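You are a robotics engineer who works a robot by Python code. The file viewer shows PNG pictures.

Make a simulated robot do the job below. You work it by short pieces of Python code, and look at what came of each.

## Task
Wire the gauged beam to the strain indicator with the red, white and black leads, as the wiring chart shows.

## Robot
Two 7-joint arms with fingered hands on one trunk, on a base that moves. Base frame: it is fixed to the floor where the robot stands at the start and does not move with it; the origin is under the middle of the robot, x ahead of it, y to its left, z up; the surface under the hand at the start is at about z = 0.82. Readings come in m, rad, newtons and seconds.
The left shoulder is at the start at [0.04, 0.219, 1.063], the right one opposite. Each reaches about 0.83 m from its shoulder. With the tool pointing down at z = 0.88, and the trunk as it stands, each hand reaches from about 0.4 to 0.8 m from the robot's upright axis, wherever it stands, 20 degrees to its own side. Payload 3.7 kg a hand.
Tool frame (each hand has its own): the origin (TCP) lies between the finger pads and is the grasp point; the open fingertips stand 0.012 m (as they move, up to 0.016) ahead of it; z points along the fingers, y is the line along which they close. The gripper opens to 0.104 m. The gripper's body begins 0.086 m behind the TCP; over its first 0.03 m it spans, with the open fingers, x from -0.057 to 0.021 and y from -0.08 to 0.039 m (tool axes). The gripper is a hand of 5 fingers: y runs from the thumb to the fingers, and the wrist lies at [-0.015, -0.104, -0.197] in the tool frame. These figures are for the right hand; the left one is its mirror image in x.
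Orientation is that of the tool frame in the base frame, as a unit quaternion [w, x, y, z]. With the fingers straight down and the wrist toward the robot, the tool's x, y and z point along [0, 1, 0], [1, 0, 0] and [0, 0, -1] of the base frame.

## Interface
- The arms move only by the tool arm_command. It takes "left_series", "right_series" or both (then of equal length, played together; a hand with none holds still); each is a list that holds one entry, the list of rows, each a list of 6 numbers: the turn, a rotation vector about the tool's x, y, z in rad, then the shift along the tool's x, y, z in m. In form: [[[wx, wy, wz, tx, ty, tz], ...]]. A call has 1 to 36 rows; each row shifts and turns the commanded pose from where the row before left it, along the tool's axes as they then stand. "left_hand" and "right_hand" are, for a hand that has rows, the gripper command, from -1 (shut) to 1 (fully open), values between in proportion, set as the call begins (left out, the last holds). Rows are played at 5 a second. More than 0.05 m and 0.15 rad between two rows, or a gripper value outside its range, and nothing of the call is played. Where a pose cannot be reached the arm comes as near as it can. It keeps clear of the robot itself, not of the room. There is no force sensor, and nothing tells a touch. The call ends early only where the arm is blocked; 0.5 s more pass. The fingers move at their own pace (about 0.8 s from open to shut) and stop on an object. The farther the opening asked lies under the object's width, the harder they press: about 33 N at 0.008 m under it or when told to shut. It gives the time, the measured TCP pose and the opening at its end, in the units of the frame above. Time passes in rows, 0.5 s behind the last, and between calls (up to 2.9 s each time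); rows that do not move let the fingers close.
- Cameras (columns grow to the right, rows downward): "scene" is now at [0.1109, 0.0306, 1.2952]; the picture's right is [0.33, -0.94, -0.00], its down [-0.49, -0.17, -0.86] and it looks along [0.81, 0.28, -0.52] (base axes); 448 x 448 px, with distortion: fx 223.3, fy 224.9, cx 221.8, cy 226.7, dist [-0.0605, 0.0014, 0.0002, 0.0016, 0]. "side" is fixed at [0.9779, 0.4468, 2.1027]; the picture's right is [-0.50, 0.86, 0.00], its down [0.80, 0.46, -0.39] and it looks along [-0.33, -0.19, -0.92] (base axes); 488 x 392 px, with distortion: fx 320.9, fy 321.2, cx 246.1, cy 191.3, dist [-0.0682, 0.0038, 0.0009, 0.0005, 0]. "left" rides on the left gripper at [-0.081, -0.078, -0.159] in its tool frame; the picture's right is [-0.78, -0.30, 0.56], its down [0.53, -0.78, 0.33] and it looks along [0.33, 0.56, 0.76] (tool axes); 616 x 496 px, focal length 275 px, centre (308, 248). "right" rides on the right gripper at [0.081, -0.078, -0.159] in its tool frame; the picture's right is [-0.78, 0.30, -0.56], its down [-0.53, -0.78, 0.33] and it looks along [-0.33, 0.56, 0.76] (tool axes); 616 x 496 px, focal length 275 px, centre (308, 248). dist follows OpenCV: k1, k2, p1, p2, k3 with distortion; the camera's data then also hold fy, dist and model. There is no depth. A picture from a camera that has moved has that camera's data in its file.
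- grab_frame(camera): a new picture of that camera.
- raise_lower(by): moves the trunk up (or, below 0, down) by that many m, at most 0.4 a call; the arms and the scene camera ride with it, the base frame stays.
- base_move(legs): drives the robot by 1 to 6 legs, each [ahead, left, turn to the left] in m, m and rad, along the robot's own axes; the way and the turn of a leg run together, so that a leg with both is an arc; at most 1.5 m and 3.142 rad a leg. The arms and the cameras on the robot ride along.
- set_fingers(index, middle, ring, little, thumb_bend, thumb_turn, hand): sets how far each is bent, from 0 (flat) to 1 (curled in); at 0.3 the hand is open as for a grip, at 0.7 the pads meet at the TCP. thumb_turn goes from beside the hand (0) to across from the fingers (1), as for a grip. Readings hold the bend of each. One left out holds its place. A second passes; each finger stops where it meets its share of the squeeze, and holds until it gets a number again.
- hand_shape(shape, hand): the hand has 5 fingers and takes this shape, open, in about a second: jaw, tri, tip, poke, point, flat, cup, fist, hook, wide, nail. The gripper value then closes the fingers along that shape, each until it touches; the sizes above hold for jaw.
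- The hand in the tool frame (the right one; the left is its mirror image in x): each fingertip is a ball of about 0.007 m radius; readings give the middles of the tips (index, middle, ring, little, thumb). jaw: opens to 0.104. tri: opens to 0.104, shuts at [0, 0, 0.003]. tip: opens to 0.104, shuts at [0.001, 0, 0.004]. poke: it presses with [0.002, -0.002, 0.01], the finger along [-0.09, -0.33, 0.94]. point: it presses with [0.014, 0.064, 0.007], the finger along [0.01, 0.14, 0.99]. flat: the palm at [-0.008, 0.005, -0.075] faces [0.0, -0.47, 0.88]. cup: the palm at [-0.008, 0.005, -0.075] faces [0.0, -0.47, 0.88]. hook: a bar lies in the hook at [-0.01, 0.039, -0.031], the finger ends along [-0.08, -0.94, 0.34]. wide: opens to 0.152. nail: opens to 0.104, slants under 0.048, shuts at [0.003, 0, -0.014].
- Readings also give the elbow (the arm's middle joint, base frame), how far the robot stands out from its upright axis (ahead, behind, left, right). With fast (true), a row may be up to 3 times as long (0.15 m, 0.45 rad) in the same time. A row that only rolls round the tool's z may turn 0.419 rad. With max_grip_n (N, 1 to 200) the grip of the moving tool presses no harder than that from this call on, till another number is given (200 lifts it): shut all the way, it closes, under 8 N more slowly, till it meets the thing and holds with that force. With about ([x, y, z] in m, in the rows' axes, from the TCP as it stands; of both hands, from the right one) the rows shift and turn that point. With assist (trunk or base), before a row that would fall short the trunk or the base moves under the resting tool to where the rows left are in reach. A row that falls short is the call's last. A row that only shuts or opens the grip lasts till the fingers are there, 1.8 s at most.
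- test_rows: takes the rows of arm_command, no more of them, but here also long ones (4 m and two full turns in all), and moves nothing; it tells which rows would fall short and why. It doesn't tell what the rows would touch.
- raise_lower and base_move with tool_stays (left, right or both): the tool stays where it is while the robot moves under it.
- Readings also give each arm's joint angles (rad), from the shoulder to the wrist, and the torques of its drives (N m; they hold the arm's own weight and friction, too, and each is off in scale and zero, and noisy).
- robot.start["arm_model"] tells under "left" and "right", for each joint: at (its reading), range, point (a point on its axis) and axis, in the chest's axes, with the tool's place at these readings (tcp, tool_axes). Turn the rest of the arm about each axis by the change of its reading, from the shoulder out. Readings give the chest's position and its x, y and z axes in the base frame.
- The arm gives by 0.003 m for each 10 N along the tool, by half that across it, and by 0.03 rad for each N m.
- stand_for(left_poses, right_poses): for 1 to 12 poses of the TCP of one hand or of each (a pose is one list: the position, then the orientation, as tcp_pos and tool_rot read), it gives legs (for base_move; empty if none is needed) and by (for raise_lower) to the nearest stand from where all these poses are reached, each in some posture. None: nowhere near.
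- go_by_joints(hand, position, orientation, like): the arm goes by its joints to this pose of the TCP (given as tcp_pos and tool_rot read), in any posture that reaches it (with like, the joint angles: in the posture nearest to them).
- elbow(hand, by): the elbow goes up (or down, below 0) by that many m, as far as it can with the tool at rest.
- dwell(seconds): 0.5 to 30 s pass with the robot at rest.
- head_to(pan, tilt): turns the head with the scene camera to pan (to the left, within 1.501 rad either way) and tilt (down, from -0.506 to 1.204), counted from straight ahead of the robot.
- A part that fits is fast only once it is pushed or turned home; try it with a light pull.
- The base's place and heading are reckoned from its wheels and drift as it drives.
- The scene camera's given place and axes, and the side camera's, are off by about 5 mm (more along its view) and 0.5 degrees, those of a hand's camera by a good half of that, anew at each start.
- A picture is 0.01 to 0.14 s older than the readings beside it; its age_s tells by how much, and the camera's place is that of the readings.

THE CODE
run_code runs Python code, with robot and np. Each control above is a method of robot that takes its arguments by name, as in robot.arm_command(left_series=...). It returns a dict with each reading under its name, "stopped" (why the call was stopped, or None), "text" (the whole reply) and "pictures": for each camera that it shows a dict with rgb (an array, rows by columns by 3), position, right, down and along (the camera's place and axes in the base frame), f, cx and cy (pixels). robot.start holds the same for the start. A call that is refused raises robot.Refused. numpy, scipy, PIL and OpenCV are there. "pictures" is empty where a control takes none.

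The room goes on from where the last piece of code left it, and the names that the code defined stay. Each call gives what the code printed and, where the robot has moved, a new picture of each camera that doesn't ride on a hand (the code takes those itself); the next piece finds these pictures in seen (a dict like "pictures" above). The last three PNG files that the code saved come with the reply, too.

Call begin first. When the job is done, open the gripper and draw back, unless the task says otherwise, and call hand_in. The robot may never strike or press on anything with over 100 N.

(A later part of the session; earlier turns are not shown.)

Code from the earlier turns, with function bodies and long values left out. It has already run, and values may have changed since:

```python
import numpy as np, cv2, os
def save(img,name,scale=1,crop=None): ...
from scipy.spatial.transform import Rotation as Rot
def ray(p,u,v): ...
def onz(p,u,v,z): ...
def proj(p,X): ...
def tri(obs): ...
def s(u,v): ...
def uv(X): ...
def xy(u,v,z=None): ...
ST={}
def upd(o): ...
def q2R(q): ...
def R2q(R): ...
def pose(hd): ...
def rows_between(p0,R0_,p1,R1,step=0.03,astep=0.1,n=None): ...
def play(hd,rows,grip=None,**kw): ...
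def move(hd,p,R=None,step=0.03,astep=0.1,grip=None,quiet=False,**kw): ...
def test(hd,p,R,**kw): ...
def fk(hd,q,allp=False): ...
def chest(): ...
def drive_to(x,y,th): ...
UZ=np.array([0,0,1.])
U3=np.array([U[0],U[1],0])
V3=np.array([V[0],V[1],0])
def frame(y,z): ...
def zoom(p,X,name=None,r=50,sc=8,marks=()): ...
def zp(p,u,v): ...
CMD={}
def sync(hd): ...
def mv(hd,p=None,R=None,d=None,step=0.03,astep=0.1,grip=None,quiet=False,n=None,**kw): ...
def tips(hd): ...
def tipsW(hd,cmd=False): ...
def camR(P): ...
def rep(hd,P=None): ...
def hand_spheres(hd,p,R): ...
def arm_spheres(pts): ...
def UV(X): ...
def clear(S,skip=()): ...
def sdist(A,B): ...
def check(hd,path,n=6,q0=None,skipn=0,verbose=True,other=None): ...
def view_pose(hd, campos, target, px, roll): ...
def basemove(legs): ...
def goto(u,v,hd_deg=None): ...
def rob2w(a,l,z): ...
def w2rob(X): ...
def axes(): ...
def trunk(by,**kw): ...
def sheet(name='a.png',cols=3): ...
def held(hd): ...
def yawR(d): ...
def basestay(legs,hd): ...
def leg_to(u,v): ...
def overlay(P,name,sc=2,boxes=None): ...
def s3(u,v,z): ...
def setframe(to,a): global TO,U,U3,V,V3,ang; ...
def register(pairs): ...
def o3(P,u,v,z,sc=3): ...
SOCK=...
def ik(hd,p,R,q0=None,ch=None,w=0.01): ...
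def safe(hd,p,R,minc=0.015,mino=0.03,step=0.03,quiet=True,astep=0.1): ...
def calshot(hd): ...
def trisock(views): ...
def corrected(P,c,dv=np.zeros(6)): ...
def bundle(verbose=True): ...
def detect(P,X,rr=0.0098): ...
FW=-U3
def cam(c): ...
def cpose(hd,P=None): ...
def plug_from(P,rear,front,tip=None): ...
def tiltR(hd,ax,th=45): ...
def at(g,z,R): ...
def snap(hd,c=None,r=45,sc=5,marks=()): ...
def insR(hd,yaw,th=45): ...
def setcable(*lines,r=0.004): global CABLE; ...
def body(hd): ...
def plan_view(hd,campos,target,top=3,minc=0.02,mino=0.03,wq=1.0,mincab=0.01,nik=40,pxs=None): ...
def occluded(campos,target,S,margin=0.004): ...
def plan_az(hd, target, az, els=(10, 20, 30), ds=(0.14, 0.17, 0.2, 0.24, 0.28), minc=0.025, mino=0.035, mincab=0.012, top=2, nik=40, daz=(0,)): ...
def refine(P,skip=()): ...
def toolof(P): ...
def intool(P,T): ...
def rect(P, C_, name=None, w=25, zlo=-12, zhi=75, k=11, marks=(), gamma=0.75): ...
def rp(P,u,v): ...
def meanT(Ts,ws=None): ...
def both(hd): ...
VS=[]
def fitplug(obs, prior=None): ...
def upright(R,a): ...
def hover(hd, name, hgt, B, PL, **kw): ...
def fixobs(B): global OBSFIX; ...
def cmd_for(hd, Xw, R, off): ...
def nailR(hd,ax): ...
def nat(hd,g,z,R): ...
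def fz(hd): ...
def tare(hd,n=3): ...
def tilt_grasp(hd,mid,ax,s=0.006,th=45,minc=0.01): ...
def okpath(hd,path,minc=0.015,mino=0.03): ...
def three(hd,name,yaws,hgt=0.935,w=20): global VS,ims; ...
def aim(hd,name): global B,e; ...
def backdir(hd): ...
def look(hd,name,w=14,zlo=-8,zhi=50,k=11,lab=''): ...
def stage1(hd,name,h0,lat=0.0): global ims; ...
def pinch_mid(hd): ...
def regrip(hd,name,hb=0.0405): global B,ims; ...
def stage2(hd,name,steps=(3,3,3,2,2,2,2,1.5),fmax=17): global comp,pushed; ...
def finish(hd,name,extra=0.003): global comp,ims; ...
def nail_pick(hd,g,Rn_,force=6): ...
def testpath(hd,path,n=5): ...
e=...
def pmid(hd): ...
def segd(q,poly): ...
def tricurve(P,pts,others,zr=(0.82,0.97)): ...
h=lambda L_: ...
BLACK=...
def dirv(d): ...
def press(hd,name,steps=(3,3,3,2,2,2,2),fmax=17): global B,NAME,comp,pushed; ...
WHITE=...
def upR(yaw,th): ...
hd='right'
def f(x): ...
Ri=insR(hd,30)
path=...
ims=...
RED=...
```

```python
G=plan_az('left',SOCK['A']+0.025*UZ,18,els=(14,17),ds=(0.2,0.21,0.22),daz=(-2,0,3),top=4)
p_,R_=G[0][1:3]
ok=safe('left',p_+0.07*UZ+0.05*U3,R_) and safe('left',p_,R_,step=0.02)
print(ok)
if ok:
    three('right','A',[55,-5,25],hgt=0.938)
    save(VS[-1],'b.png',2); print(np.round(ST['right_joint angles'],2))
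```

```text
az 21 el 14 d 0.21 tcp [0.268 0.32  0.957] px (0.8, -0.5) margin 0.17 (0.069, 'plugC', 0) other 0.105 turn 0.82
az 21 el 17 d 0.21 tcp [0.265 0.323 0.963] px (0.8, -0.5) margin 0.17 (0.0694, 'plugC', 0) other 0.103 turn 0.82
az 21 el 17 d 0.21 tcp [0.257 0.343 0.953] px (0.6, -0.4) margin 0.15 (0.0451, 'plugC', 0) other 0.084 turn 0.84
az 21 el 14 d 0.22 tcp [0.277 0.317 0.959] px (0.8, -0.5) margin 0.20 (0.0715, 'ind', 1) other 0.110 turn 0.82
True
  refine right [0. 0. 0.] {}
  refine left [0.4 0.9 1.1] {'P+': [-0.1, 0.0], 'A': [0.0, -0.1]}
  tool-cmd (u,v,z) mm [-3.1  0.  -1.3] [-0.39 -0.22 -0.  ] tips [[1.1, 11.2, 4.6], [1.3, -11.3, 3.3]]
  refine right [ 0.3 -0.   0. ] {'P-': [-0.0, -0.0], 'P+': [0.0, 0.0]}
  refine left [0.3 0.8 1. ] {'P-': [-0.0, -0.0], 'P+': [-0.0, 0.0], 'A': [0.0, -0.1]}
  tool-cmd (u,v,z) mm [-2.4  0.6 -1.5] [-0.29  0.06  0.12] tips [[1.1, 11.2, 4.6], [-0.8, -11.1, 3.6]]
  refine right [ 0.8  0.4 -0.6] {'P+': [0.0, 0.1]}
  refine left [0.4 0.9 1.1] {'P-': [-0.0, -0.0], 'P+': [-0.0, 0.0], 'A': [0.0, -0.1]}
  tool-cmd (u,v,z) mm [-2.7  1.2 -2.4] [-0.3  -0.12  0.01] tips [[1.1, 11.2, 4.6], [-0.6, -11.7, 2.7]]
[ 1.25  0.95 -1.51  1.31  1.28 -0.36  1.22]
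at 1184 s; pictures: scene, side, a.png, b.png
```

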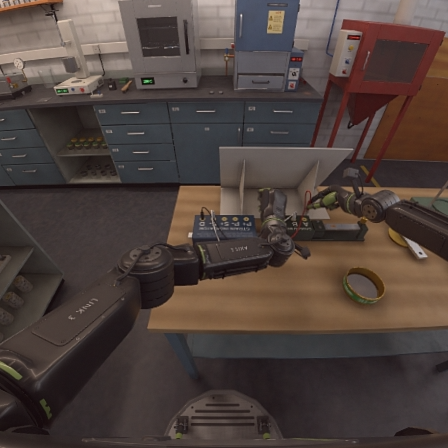

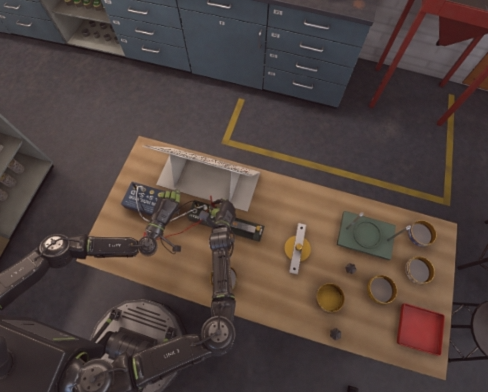

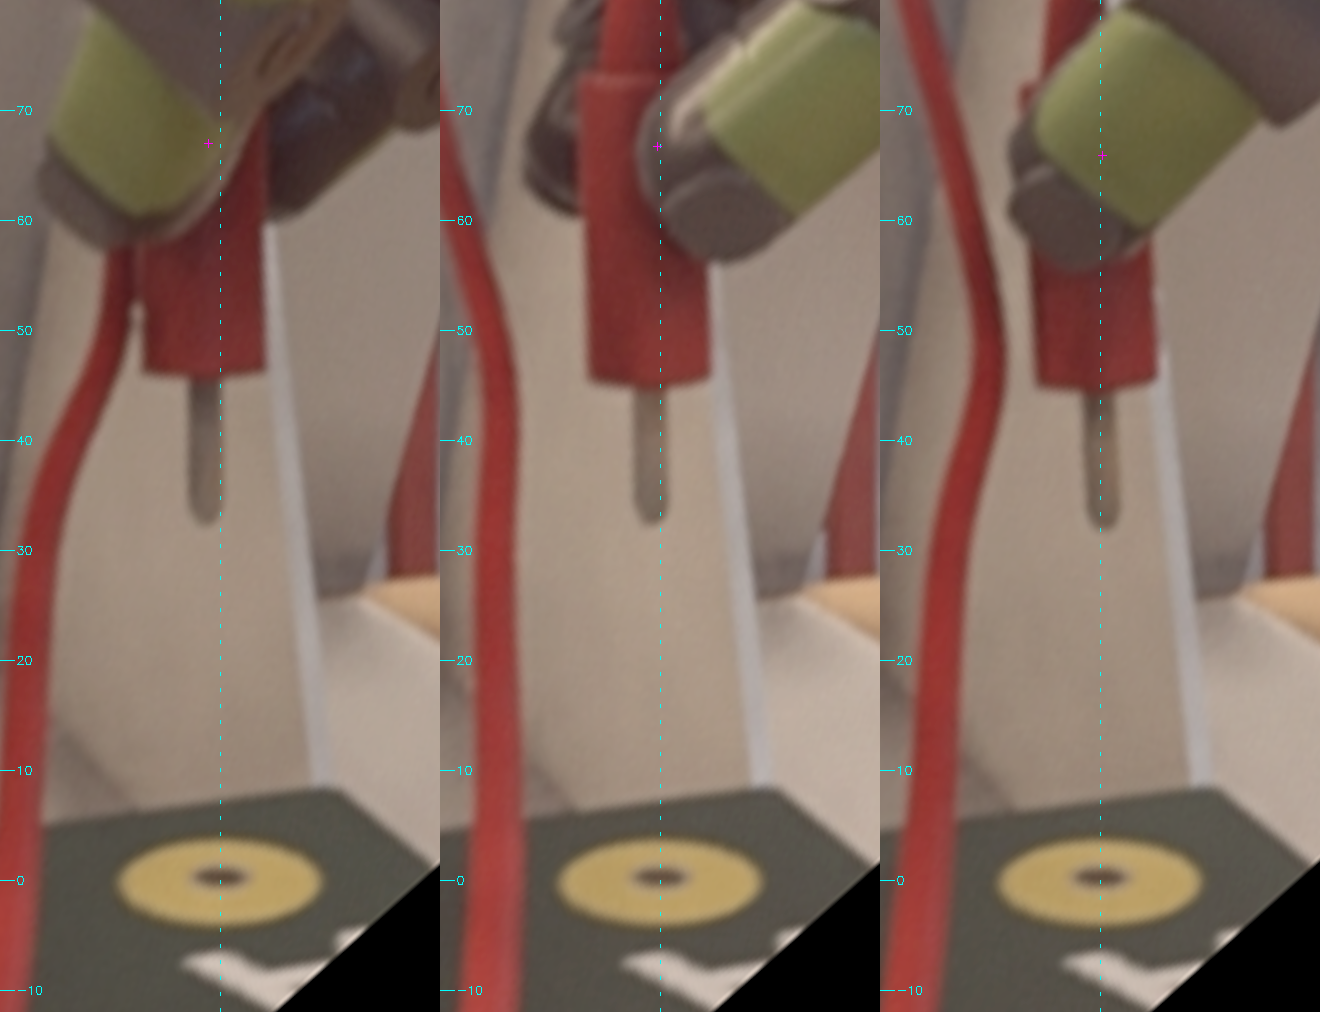

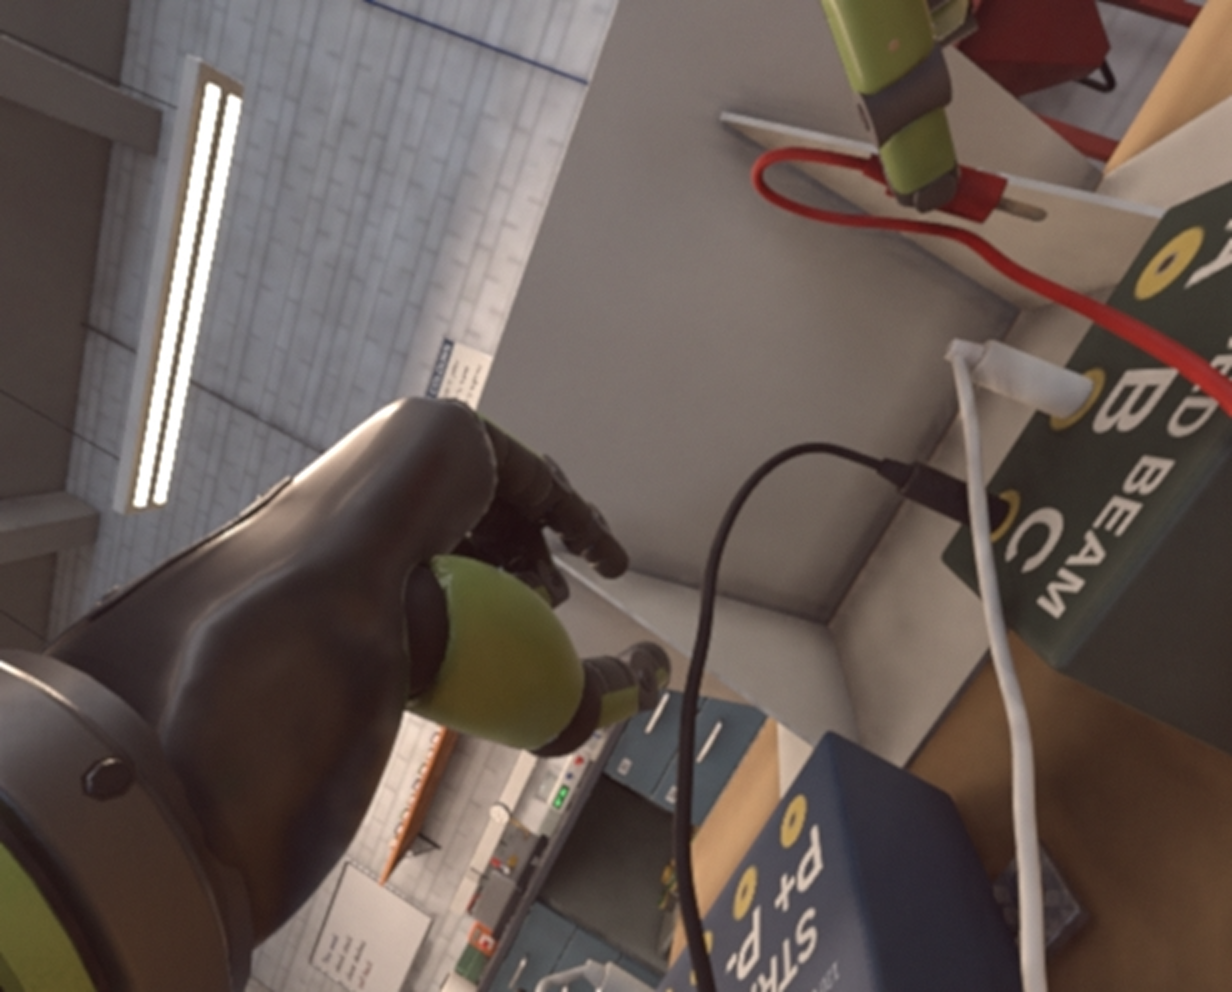

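```python
PL=fitplug([(VS[0],(206,526),(205,372),0.6),(VS[1],(213,527),(210,381),1.7),(VS[2],(223,533),(217,384),2.6)])
R=insR(hd,10); check(hd,[(at(SOCK['A'],0.938,R),R),(at(SOCK['A'],0.895,R),R)])
mv(hd,at(SOCK['A'],0.938,R),R,astep=0.05,quiet=True); B4=both(hd)
hover(hd,'A',0.008,B4,PL,step=0.006,astep=0.03)
aim(hd,'A'); print(np.round(ST['right_joint angles'],2))
```

```text
tip in tool [-25.    0.2  28.4] axis [-0.7341 -0.014   0.6789] res [ 0.4 -0.2  0.1  0.1  0.8  0.5  0.2 -0.1 -1.1  0.7 -0.5  0.8 -0.3  0.1 -1.4]
  leg: clear (0.0284, 'plugB', 1) other 0.112 ikerr 0.0000 margin 0.95 q [ 1.12  0.86 -1.21  1.07  1.92 -0.59  0.28]
  leg: clear (0.0141, 'beam2', 5) other 0.123 ikerr 0.0000 margin 0.92 q [ 1.02  0.8  -1.13  0.97  1.95 -0.58  0.15]
  refine right [ 0.2 -0.2  0.3] {'P+': [-0.0, -0.0]}
  refine left [0.4 0.9 1. ] {'P-': [-0.0, -0.0], 'P+': [-0.0, 0.1], 'A': [0.0, -0.1]}
  tool-cmd (u,v,z) mm [-1.7  0.5 -2.6] [-0.26 -0.09  0.18] tips [[1.1, 11.2, 4.6], [1.2, -12.2, 2.5]]
right cmd [0.6378 0.1014 0.9181] err mm [-1.3  0.8 -2.2] deg [-0.4 -0.   0.1] w 0.0107
  refine right [-0.9  0.4 -0.5] {'P-': [0.1, -0.0], 'P+': [-0.0, 0.0]}
  refine left [0.2 0.7 0.9] {'P-': [-0.0, -0.0], 'P+': [-0.0, 0.0], 'A': [0.0, -0.0]}
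  tool-cmd (u,v,z) mm [-0.7  1.4 -2. ] [-0.41  0.05  0.07] tips [[1.1, 11.2, 4.6], [1.2, -12.2, 2.5]]
tip - socket (u,v,z) [0.0008 0.0008 0.0086] axis [-0.0023 -0.0026 -1.    ]
[ 1.05  0.85 -1.19  1.03  2.05 -0.55  0.12]
at 1187 s; pictures: scene, side, a.png
```

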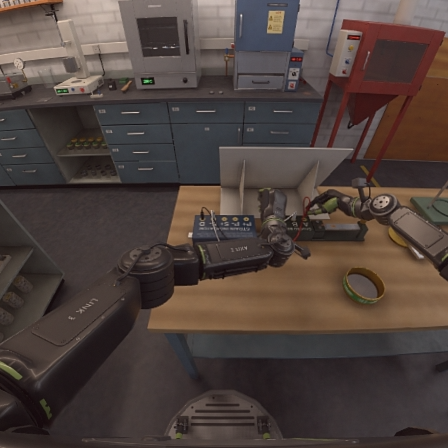

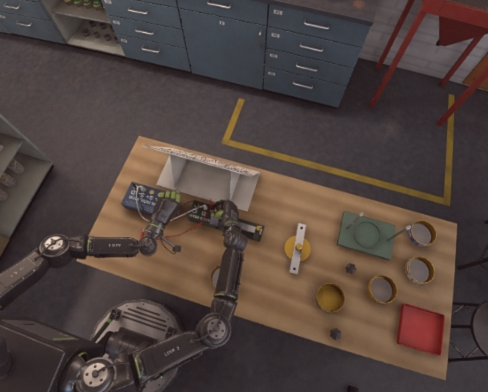

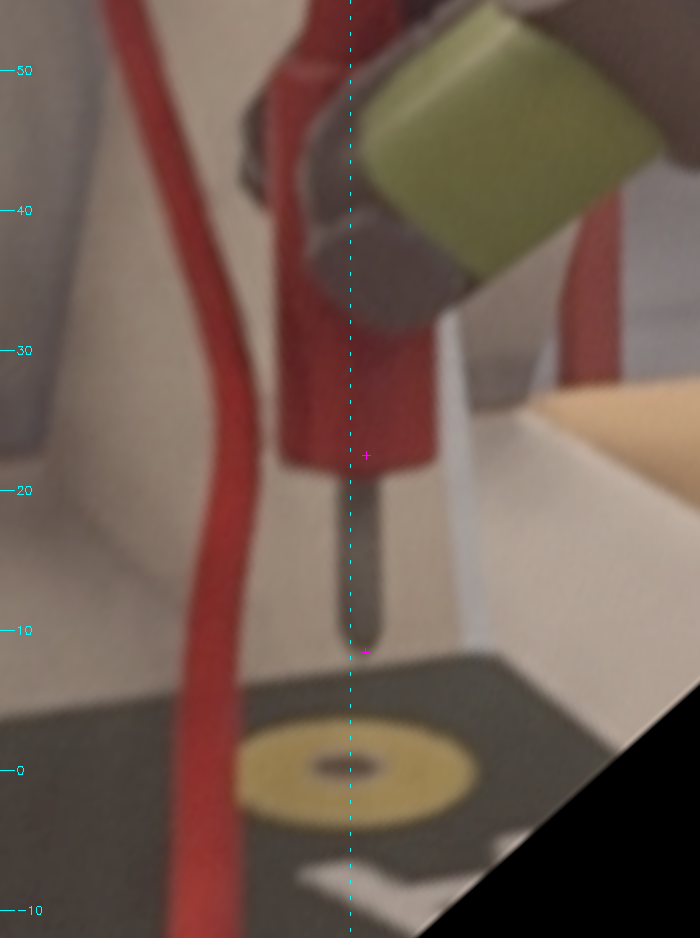

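```python
def tiltfix(hd,deg,tipX,nvec):
    # turn the tool about the horizontal sight line through the pin's tip; + moves the top to the right
    Q=Rot.from_rotvec(np.deg2rad(deg)*nvec).as_matrix(); p,R=CMD[hd]
    return tipX+Q@(p-tipX),Q@R
nvec=np.cross(UZ,e); print((Rot.from_rotvec(0.1*nvec).as_matrix()@UZ)@e)
p,R=CMD[hd]; tipX=p+R@PL[0]
pn,Rn_=tiltfix(hd,1.3,tipX,nvec)
mv(hd,pn-0.001*e+0.0004*nvec-0.002*UZ,Rn_,step=0.003,astep=0.02,quiet=True)
aim(hd,'A'); zoom(cam('right'),(295,322),'b.png',r=70,sc=5);
```

```text
0.09983341664682817
  refine right [-1.3  0.2 -0.1] {'P-': [0.1, -0.1]}
  refine left [0.3 0.7 1. ] {'P+': [-0.1, 0.0], 'A': [0.0, -0.1]}
  tool-cmd (u,v,z) mm [-1.6  0.9 -1.8] [-0.22  0.06  0.07] tips [[1.1, 11.2, 4.6], [1.2, -12.2, 2.5]]
tip - socket (u,v,z) [-0.0008 -0.0003  0.0069] axis [-0.0061 -0.0218 -0.9997]
b.png origin 225 252 scale 5
at 1188 s; pictures: scene, side, a.png, b.png
```

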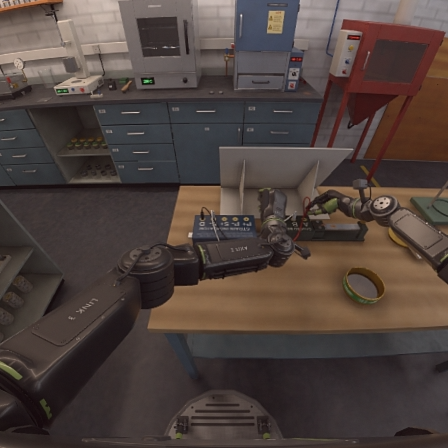

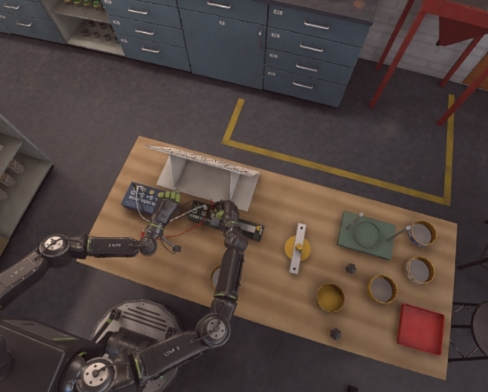

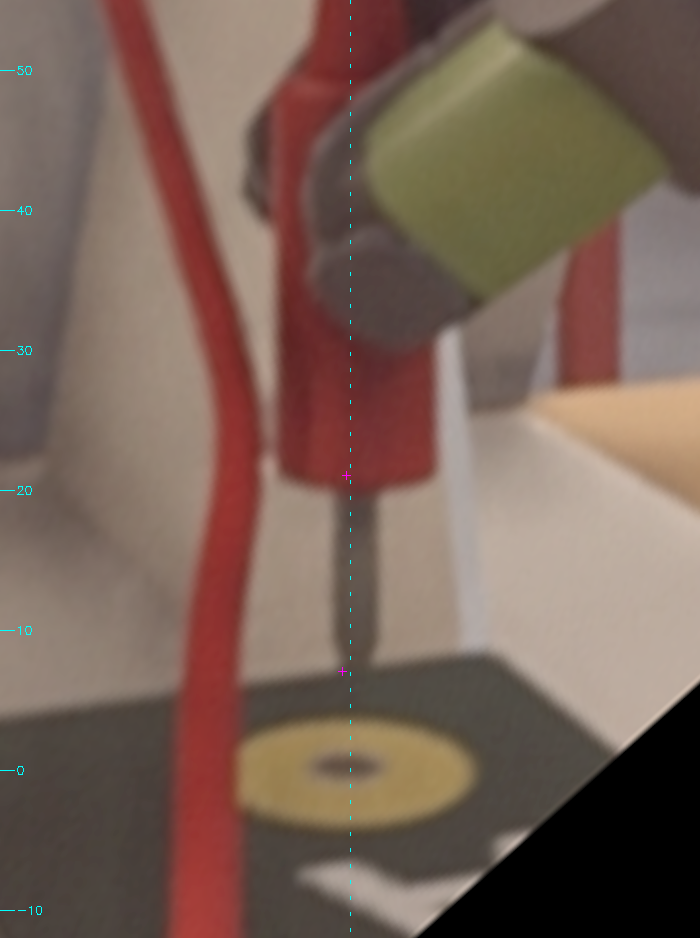

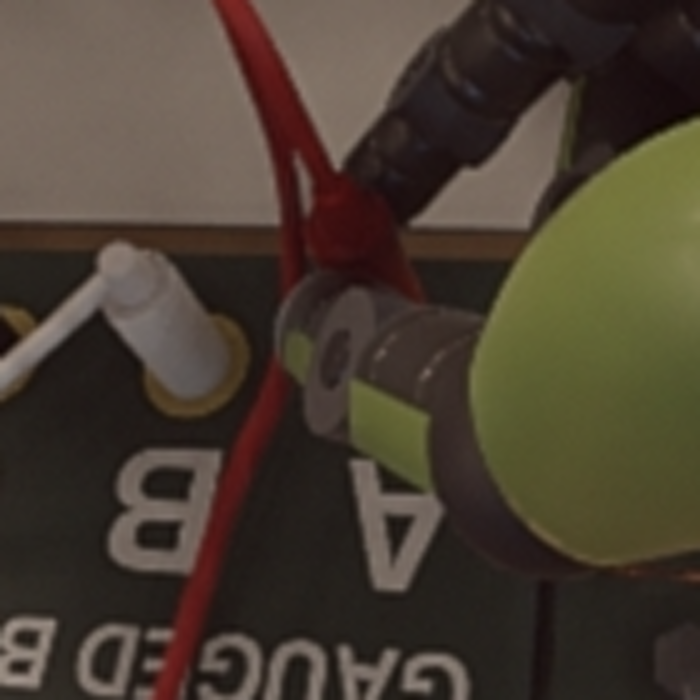

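```python
mv(hd,d=-0.0004*nvec,quiet=True)
stage1(hd,'A',0.0071,lat=-0.0006)
```

```text
1.0 err uvz [-2.6  0.2 -1.4] tips [[1.1, 11.2, 4.6], [-1.2, -11.4, 3.3]] F [ 0.1 -0.4  0.7]
-1.0 err uvz [-1.   0.2 -1.1] tips [[1.1, 11.2, 4.6], [-1.2, -11.4, 3.3]] F [-0.8 -0.9 -0.9]
-3.0 err uvz [-1.6  0.5 -1.9] tips [[1.1, 11.2, 4.6], [-0.2, -12.4, 3.0]] F [-1.8 -0.8 -0.2]
-5.0 err uvz [-2.6  1.3 -0.4] tips [[1.1, 11.2, 4.6], [-0.2, -12.4, 3.0]] F [-1.9 -0.5  1.5]
-7.0 err uvz [-1.8  0.6 -0.2] tips [[1.9, 10.1, 3.7], [0.9, -11.9, 3.2]] F [-1.3 -0.5  2. ]
-9.0 err uvz [-2.8  0.1 -0.5] tips [[1.9, 10.1, 3.7], [0.9, -11.9, 3.2]] F [-1.6 -0.5  2.1]
-10.5 err uvz [-2.9  1.6 -0.1] tips [[1.9, 10.1, 3.7], [0.9, -11.9, 3.2]] F [-2.8 -0.8  2.1]
at 1194 s; pictures: scene, side, a.png
```

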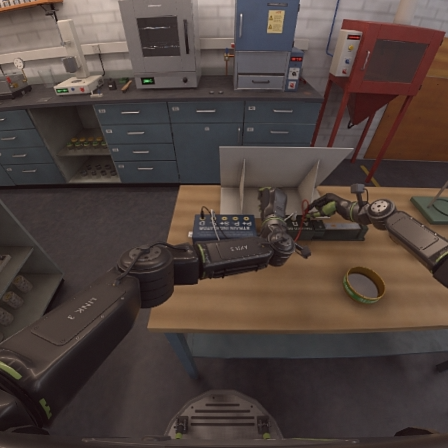

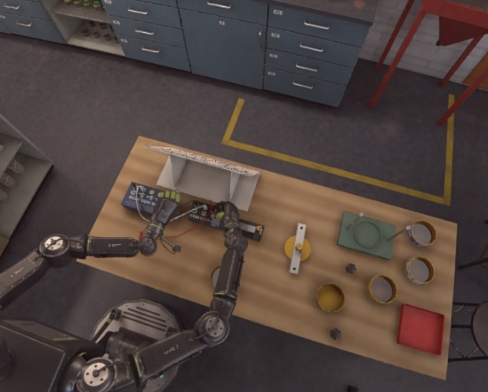

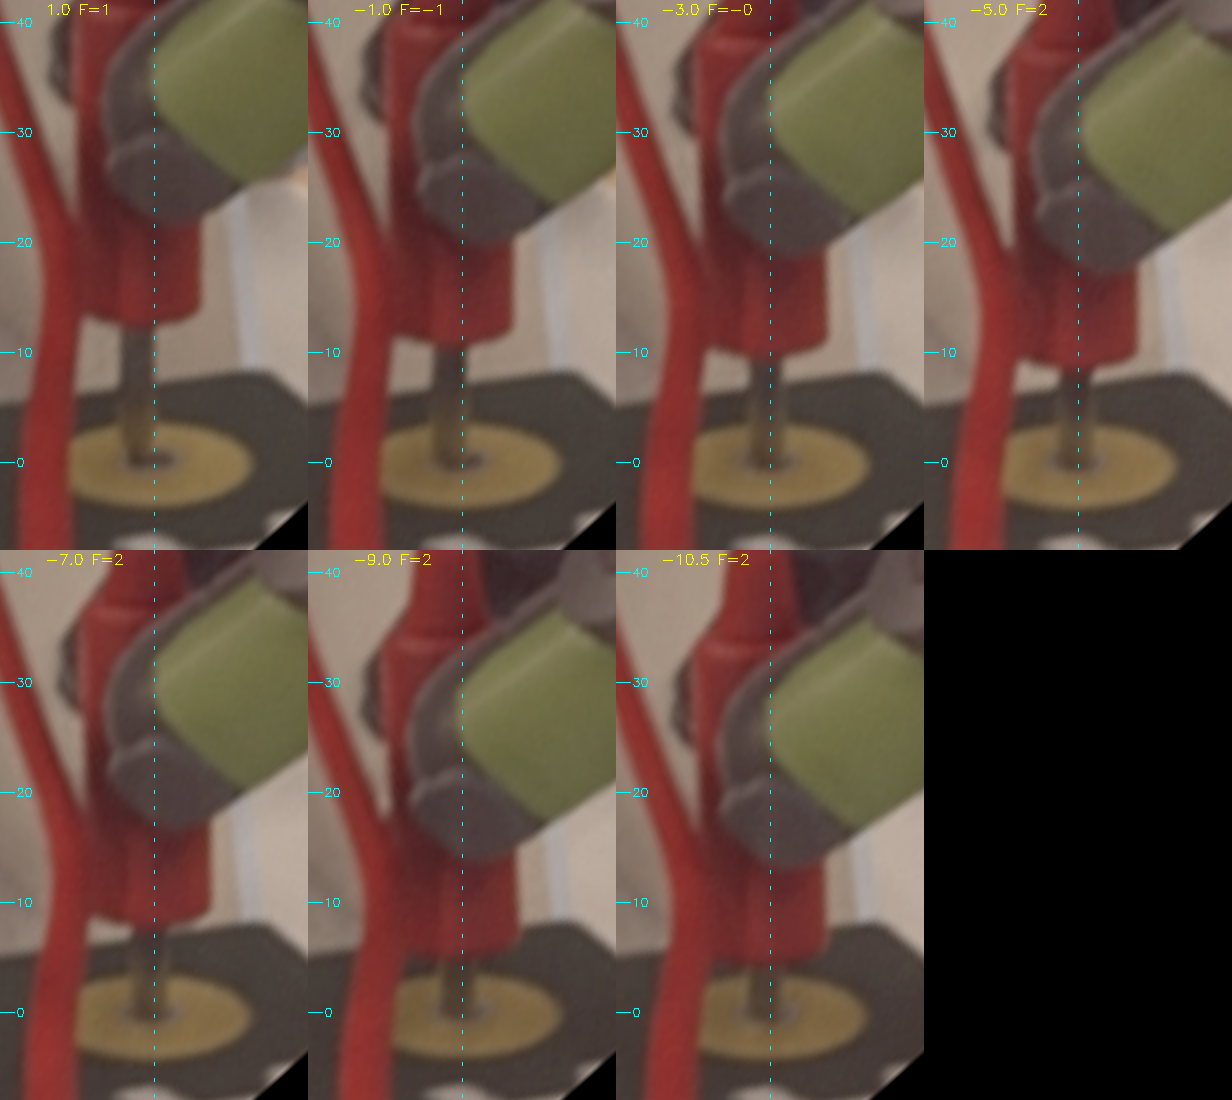

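```python
mv(hd,d=0.0008*e,quiet=True)
regrip(hd,'A')
B,d=pmid(hd); print('pinch',np.round(d,1)); sheet(cols=2); zoom(cam('right'),(295,322),'b.png',r=70,sc=5);
```

```text
refine right [ 0.4 -0.3  0.4] {'P-': [-0.0, 0.0]}
  refine left [-0.4  0.   0.6] {'P+': [-0.0, -0.0]}
  tool-cmd (u,v,z) mm [-3.5  1.3 -1.1] [-0.16  0.    0.07] tips [[-0.3, 16.8, 4.5], [-0.7, -17.5, 2.4]]
  centring [ 0.7 -1.1 -0.4]
open err uvz [-3.4  0.7 -1. ] tips [[-0.3, 16.8, 4.5], [-0.7, -17.5, 2.4]] F [-0.   0.1 -0.4]
shut err uvz [-3.1  1.4 -0.5] tips [[3.2, 5.7, 5.0], [1.2, -9.5, 3.1]] F [-1.7  0.5  1.1]
  refine right [-0.5  0.5 -0.6] {'P-': [0.1, 0.0]}
  refine left [-0.3  0.1  0.7] {'P-': [-0.1, 0.0], 'P+': [0.0, -0.0]}
  tool-cmd (u,v,z) mm [-2.6  1.3 -0.9] [-0.16  0.03  0.06] tips [[3.2, 5.7, 5.0], [1.2, -9.5, 3.1]]
pinch [ 1.8 -1.1 41.2]
b.png origin 225 252 scale 5
at 1201 s; pictures: scene, side, a.png, b.png
```

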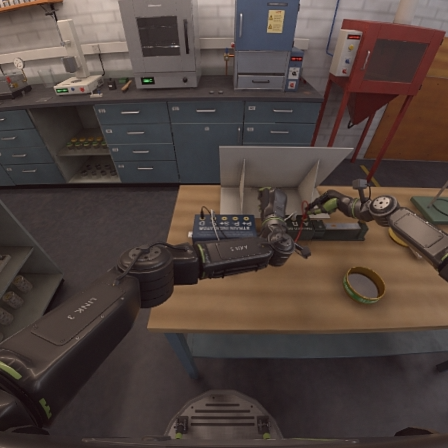

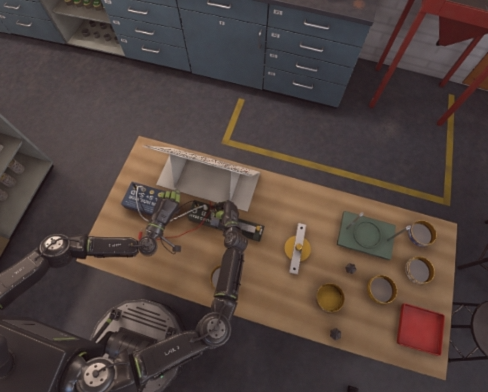

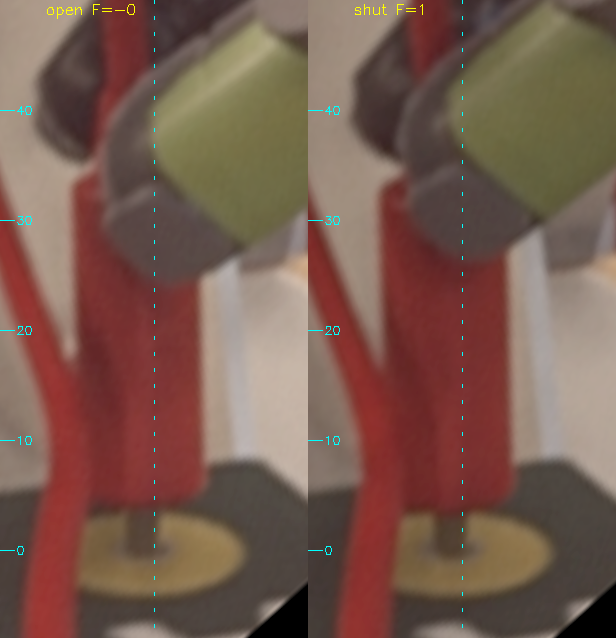

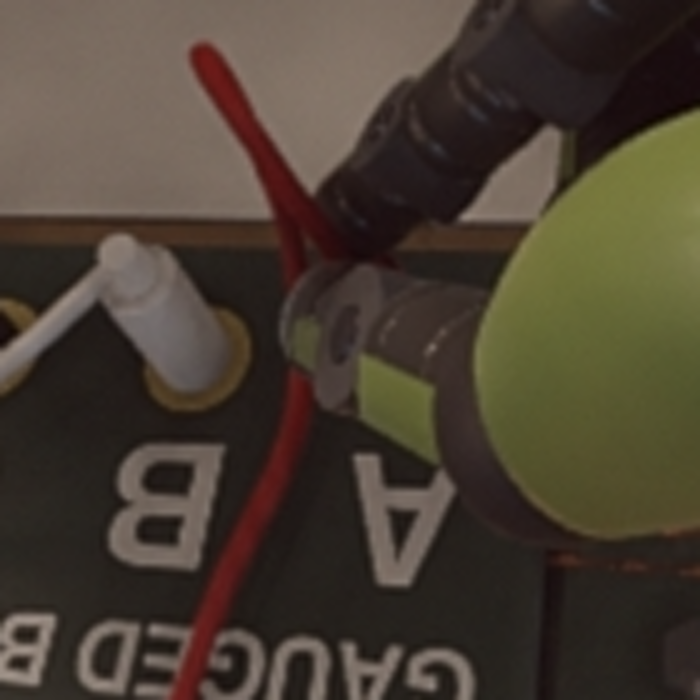

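```python
mv(hd,d=-0.0009*U3+0.0008*V3,quiet=True); comp=0; pushed=0; press(hd,'A')
```

```text
refine right [-1.1  0.3 -0.3] {'P-': [0.1, -0.1]}
  refine left [-0.3  0.2  0.7] {'P-': [-0.1, 0.1], 'P+': [0.0, -0.1]}
  tool-cmd (u,v,z) mm [-2.5 -0.1  1. ] [-0.36  0.22  0.14] tips [[3.2, 5.7, 5.0], [1.2, -9.5, 3.1]]
   pinch [ 1.5 -0.5 40.1]
-3.0 err uvz [-2.4 -0.   0.3] tips [[3.2, 5.7, 5.0], [1.2, -9.5, 3.1]] F [-1.1 -1.1  4.7]
  refine right [ 0.2  0.1 -0.1] {'P-': [0.0, 0.0]}
  refine left [-0.3 -0.   0.8] {'P-': [-0.1, -0.0], 'P+': [0.0, -0.0]}
  tool-cmd (u,v,z) mm [-3.2 -0.8  3.9] [-0.43  0.24  0.02] tips [[3.2, 5.7, 5.0], [0.6, -10.6, 3.2]]
   pinch [ 0.8 -0.4 39.7]
-6.0 err uvz [-3.4  1.3  3.2] tips [[3.2, 5.7, 5.0], [0.6, -10.6, 3.2]] F [-0.2 -0.8  6.7]
  refine right [-0.8  0.3 -0.4] {'P-': [0.1, -0.0]}
  refine left [-0.2  0.1  0.8] {'P-': [-0.1, 0.0], 'P+': [0.0, -0.1]}
  tool-cmd (u,v,z) mm [-3.2  1.1  4.3] [-0.46  0.3  -0.08] tips [[3.2, 5.7, 5.0], [1.8, -9.4, 3.6]]
   pinch [-0.2  1.4 37.5]
-9.0 err uvz [-3.8  0.7  3.7] tips [[3.2, 5.7, 5.0], [1.8, -9.4, 3.6]] F [-0.9 -0.5  9. ]
  refine right [-0.1  0.3 -0.5] {'P-': [0.0, 0.0]}
  refine left [-0.4  0.   0.7] {'P+': [-0.0, -0.0]}
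  tool-cmd (u,v,z) mm [-3.9  0.3  6.3] [-0.61  0.4  -0.08] tips [[3.0, 5.3, 4.1], [2.3, -9.6, 4.3]]
   pinch [-0.3  1.2 37.7]
-11.0 err uvz [-4.3 -0.1  6.7] tips [[3.0, 5.3, 4.1], [2.3, -9.6, 4.3]] F [-1.6 -0.8 10.5]
  refine right [-0.1 -0.1  0.2] {'P-': [-0.0, -0.0]}
  refine left [-0.3  0.   0.7] {'P-': [-0.1, 0.0], 'P+': [0.0, -0.0]}
  tool-cmd (u,v,z) mm [-3.5  0.9  4.2] [-0.48  0.37 -0.1 ] tips [[3.4, 4.9, 4.1], [2.3, -9.6, 4.3]]
   pinch [-0.   0.8 33.7]
-13.0 err uvz [-3.9  0.9  4.8] tips [[3.4, 4.9, 4.1], [2.3, -9.6, 4.3]] F [-2.4 -0.4  8.6]
  refine right [ 0.   0.6 -1. ] {'P-': [0.1, 0.1]}
  refine left [-0.3  0.1  0.7] {'P-': [-0.1, 0.0], 'P+': [0.0, -0.0]}
  tool-cmd (u,v,z) mm [-3.8  0.7  5.6] [-0.5   0.3  -0.12] tips [[3.4, 4.9, 4.1], [2.3, -9.6, 4.3]]
   pinch [-0.2  1.  33.1]
-15.0 err uvz [-4.   0.3  5.9] tips [[3.4, 4.9, 4.1], [2.3, -9.6, 4.3]] F [-1.6  0.3 10.7]
home?
at 1209 s; pictures: scene, side, a.png
```

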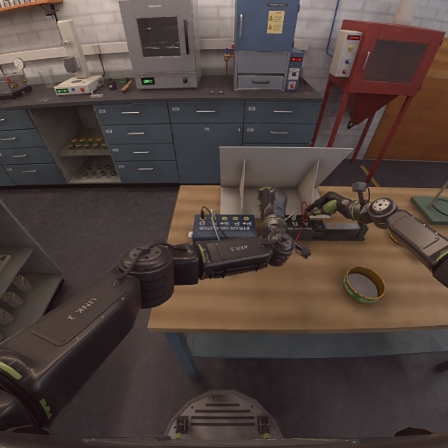

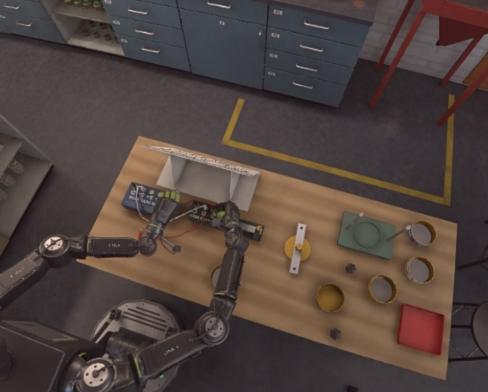

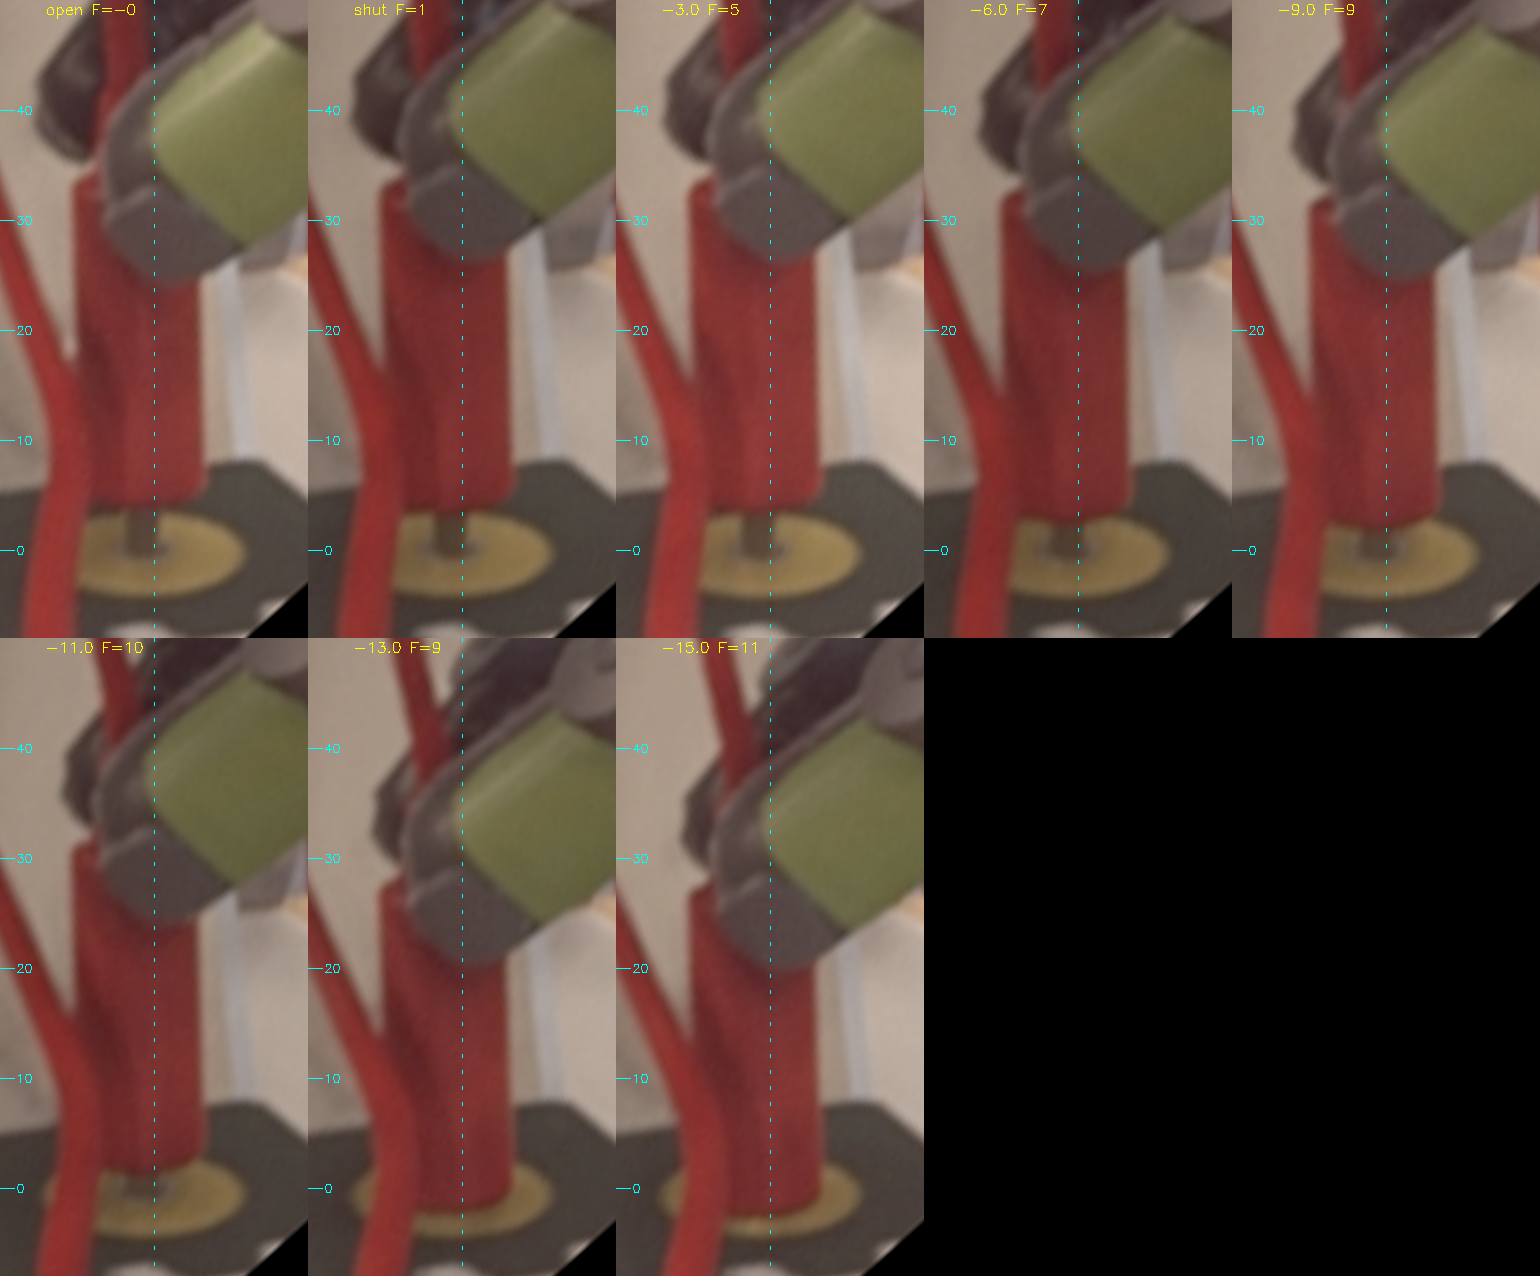

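```python
finish(hd,'A',extra=0.004); save(cam('right'),'b.png',2)
```

```text
firm err uvz [-2.9  3.6  6.2] tips [[2.0, 0.6, 3.2], [2.3, -6.9, 3.2]] F [-1.9  2.7 13. ]
pull err uvz [-3.1  4.4 -2.9] tips [[2.1, 0.6, 2.7], [1.6, -6.3, 3.1]] F [-2.3  5.2 -1.5]
press err uvz [-3.4  4.   5.3] tips [[2.1, 0.6, 2.7], [1.6, -6.3, 3.1]] F [-3.7  2.2  8.2]
free err uvz [-2.8  2.7 -1.2] tips [[-0.2, 18.0, 4.4], [0.5, -19.3, 3.0]] F [-2.5 -0.4 -1.3]
at 1215 s; pictures: scene, side, a.png, b.png
```

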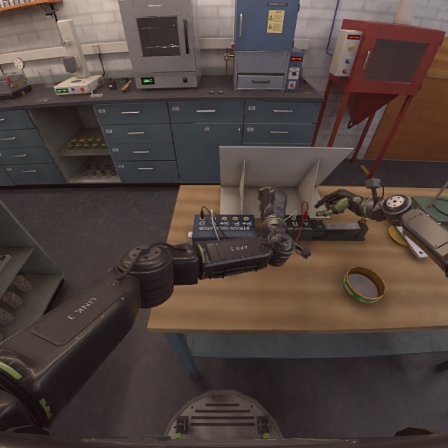

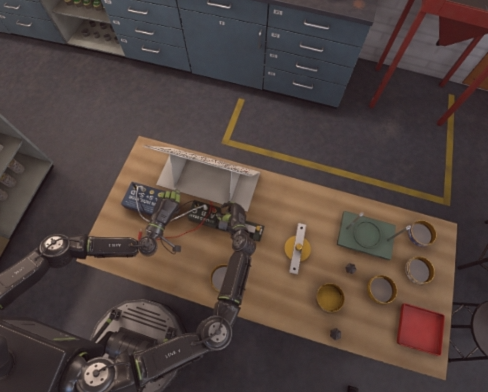

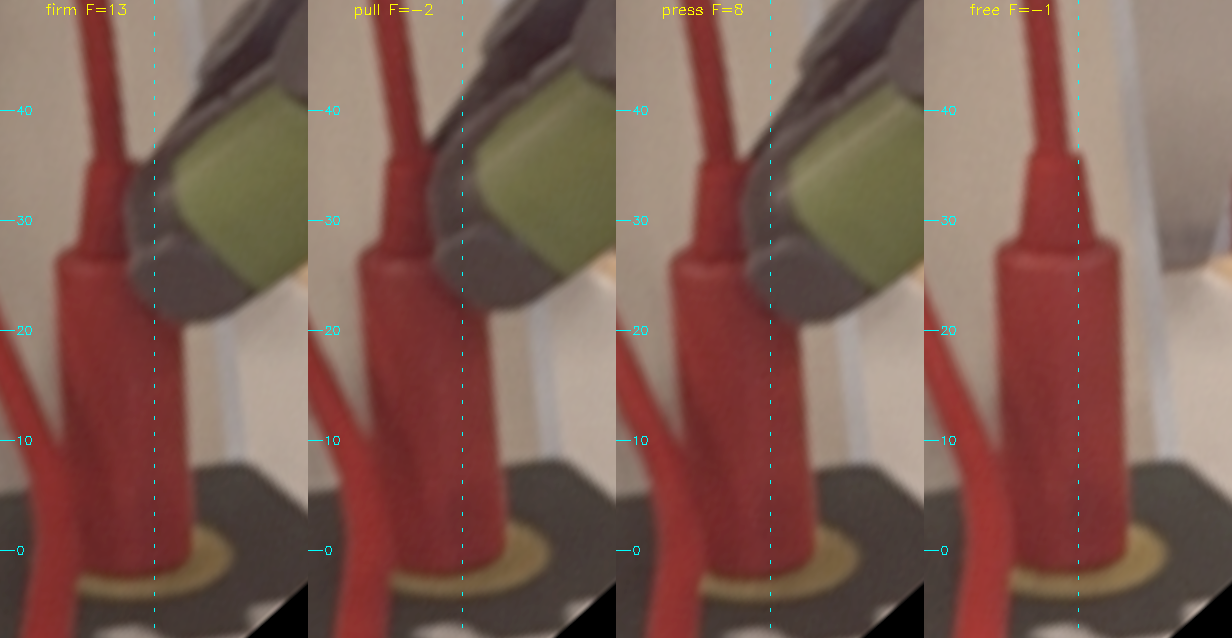

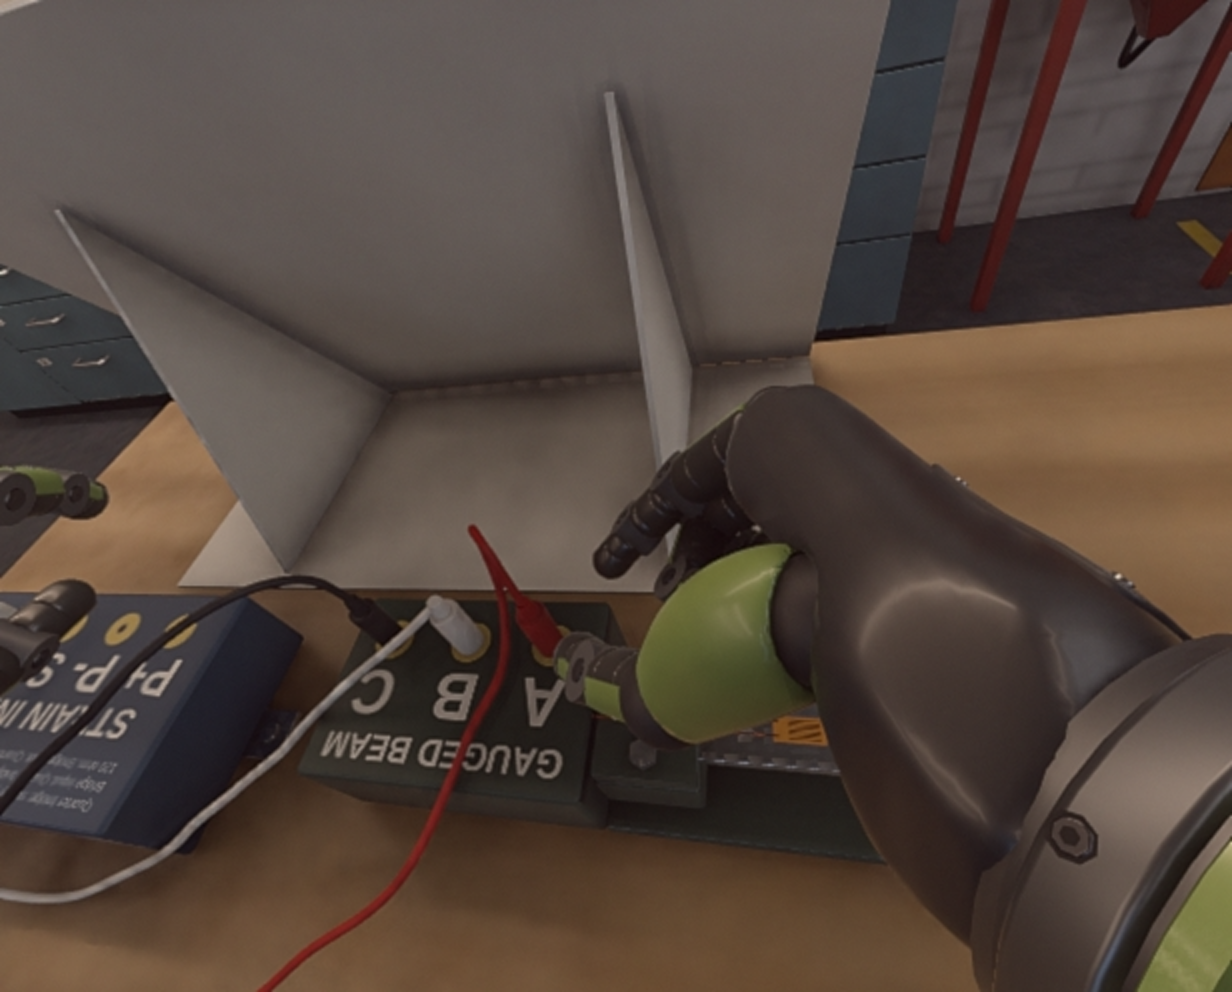

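```python
ims=[]; bk=backdir(hd)
p,R=pose(hd); tgt=SOCK['A']+0.0335*UZ
mv(hd,d=tgt+0.012*bk+0.003*UZ-(p+R@pinch_mid(hd)),step=0.006,quiet=True)
B=both(hd); p,R=B['T']; mv(hd,d=tgt-0.0012*bk-(p+R@pinch_mid(hd)),step=0.004,quiet=True); tare(hd); look(hd,'A',lab='open')
mv(hd,grip=-1,max_grip_n=9,n=5,quiet=True); look(hd,'A',lab='shut'); print(held(hd))
mv(hd,d=0.002*UZ,quiet=True); look(hd,'A',lab='pull2')
mv(hd,d=0.002*UZ,quiet=True); look(hd,'A',lab='pull4')
mv(hd,d=-0.011*UZ+0.001*bk,step=0.003,quiet=True); look(hd,'A',lab='press')
mv(hd,d=0.007*UZ-0.001*bk,step=0.003,quiet=True)
mv(hd,grip=-0.6,n=3,quiet=True)
mv(hd,d=0.03*bk+0.015*UZ,step=0.01,quiet=True); look(hd,'A',lab='free'); sheet(cols=6)
```

```text
refine right [-0.4  0.3 -0.4] {'P-': [0.0, -0.0]}
  refine left [-0.6  0.7 -0.5] {'P-': [0.0, -0.0], 'P+': [0.1, 0.0]}
  tool-cmd (u,v,z) mm [-1.4  1.4 -1.8] [-0.17  0.12  0.04] tips [[-0.2, 18.0, 4.4], [0.5, -19.3, 3.0]]
open err uvz [-2.6 -0.4 -0.7] tips [[-0.2, 18.0, 4.4], [0.5, -19.3, 3.0]] F [-0.3 -0.1 -0.5]
shut err uvz [-3.1  0.6 -0.3] tips [[0.6, 6.0, 5.2], [0.3, -9.7, 2.8]] F [ 0.5 -0.3  2.1]
False
pull2 err uvz [-0.9 -1.  -1.6] tips [[0.4, 6.5, 4.8], [-0.3, -8.6, 2.4]] F [ 2.5  0.4 -2.5]
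pull4 err uvz [-3.3 -0.5 -3. ] tips [[1.0, 4.8, 3.9], [-2.0, -9.0, 2.7]] F [ 3.   0.  -4.1]
press err uvz [-2.5  1.   5.6] tips [[1.0, 4.8, 3.9], [-0.4, -9.1, 2.6]] F [ 0.6 -2.6  8.4]
free err uvz [-1.  0.  0.] tips [[-0.1, 18.1, 3.6], [0.6, -19.6, 2.8]] F [0.4 0.9 1.1]
at 1227 s; pictures: scene, side, a.png
```

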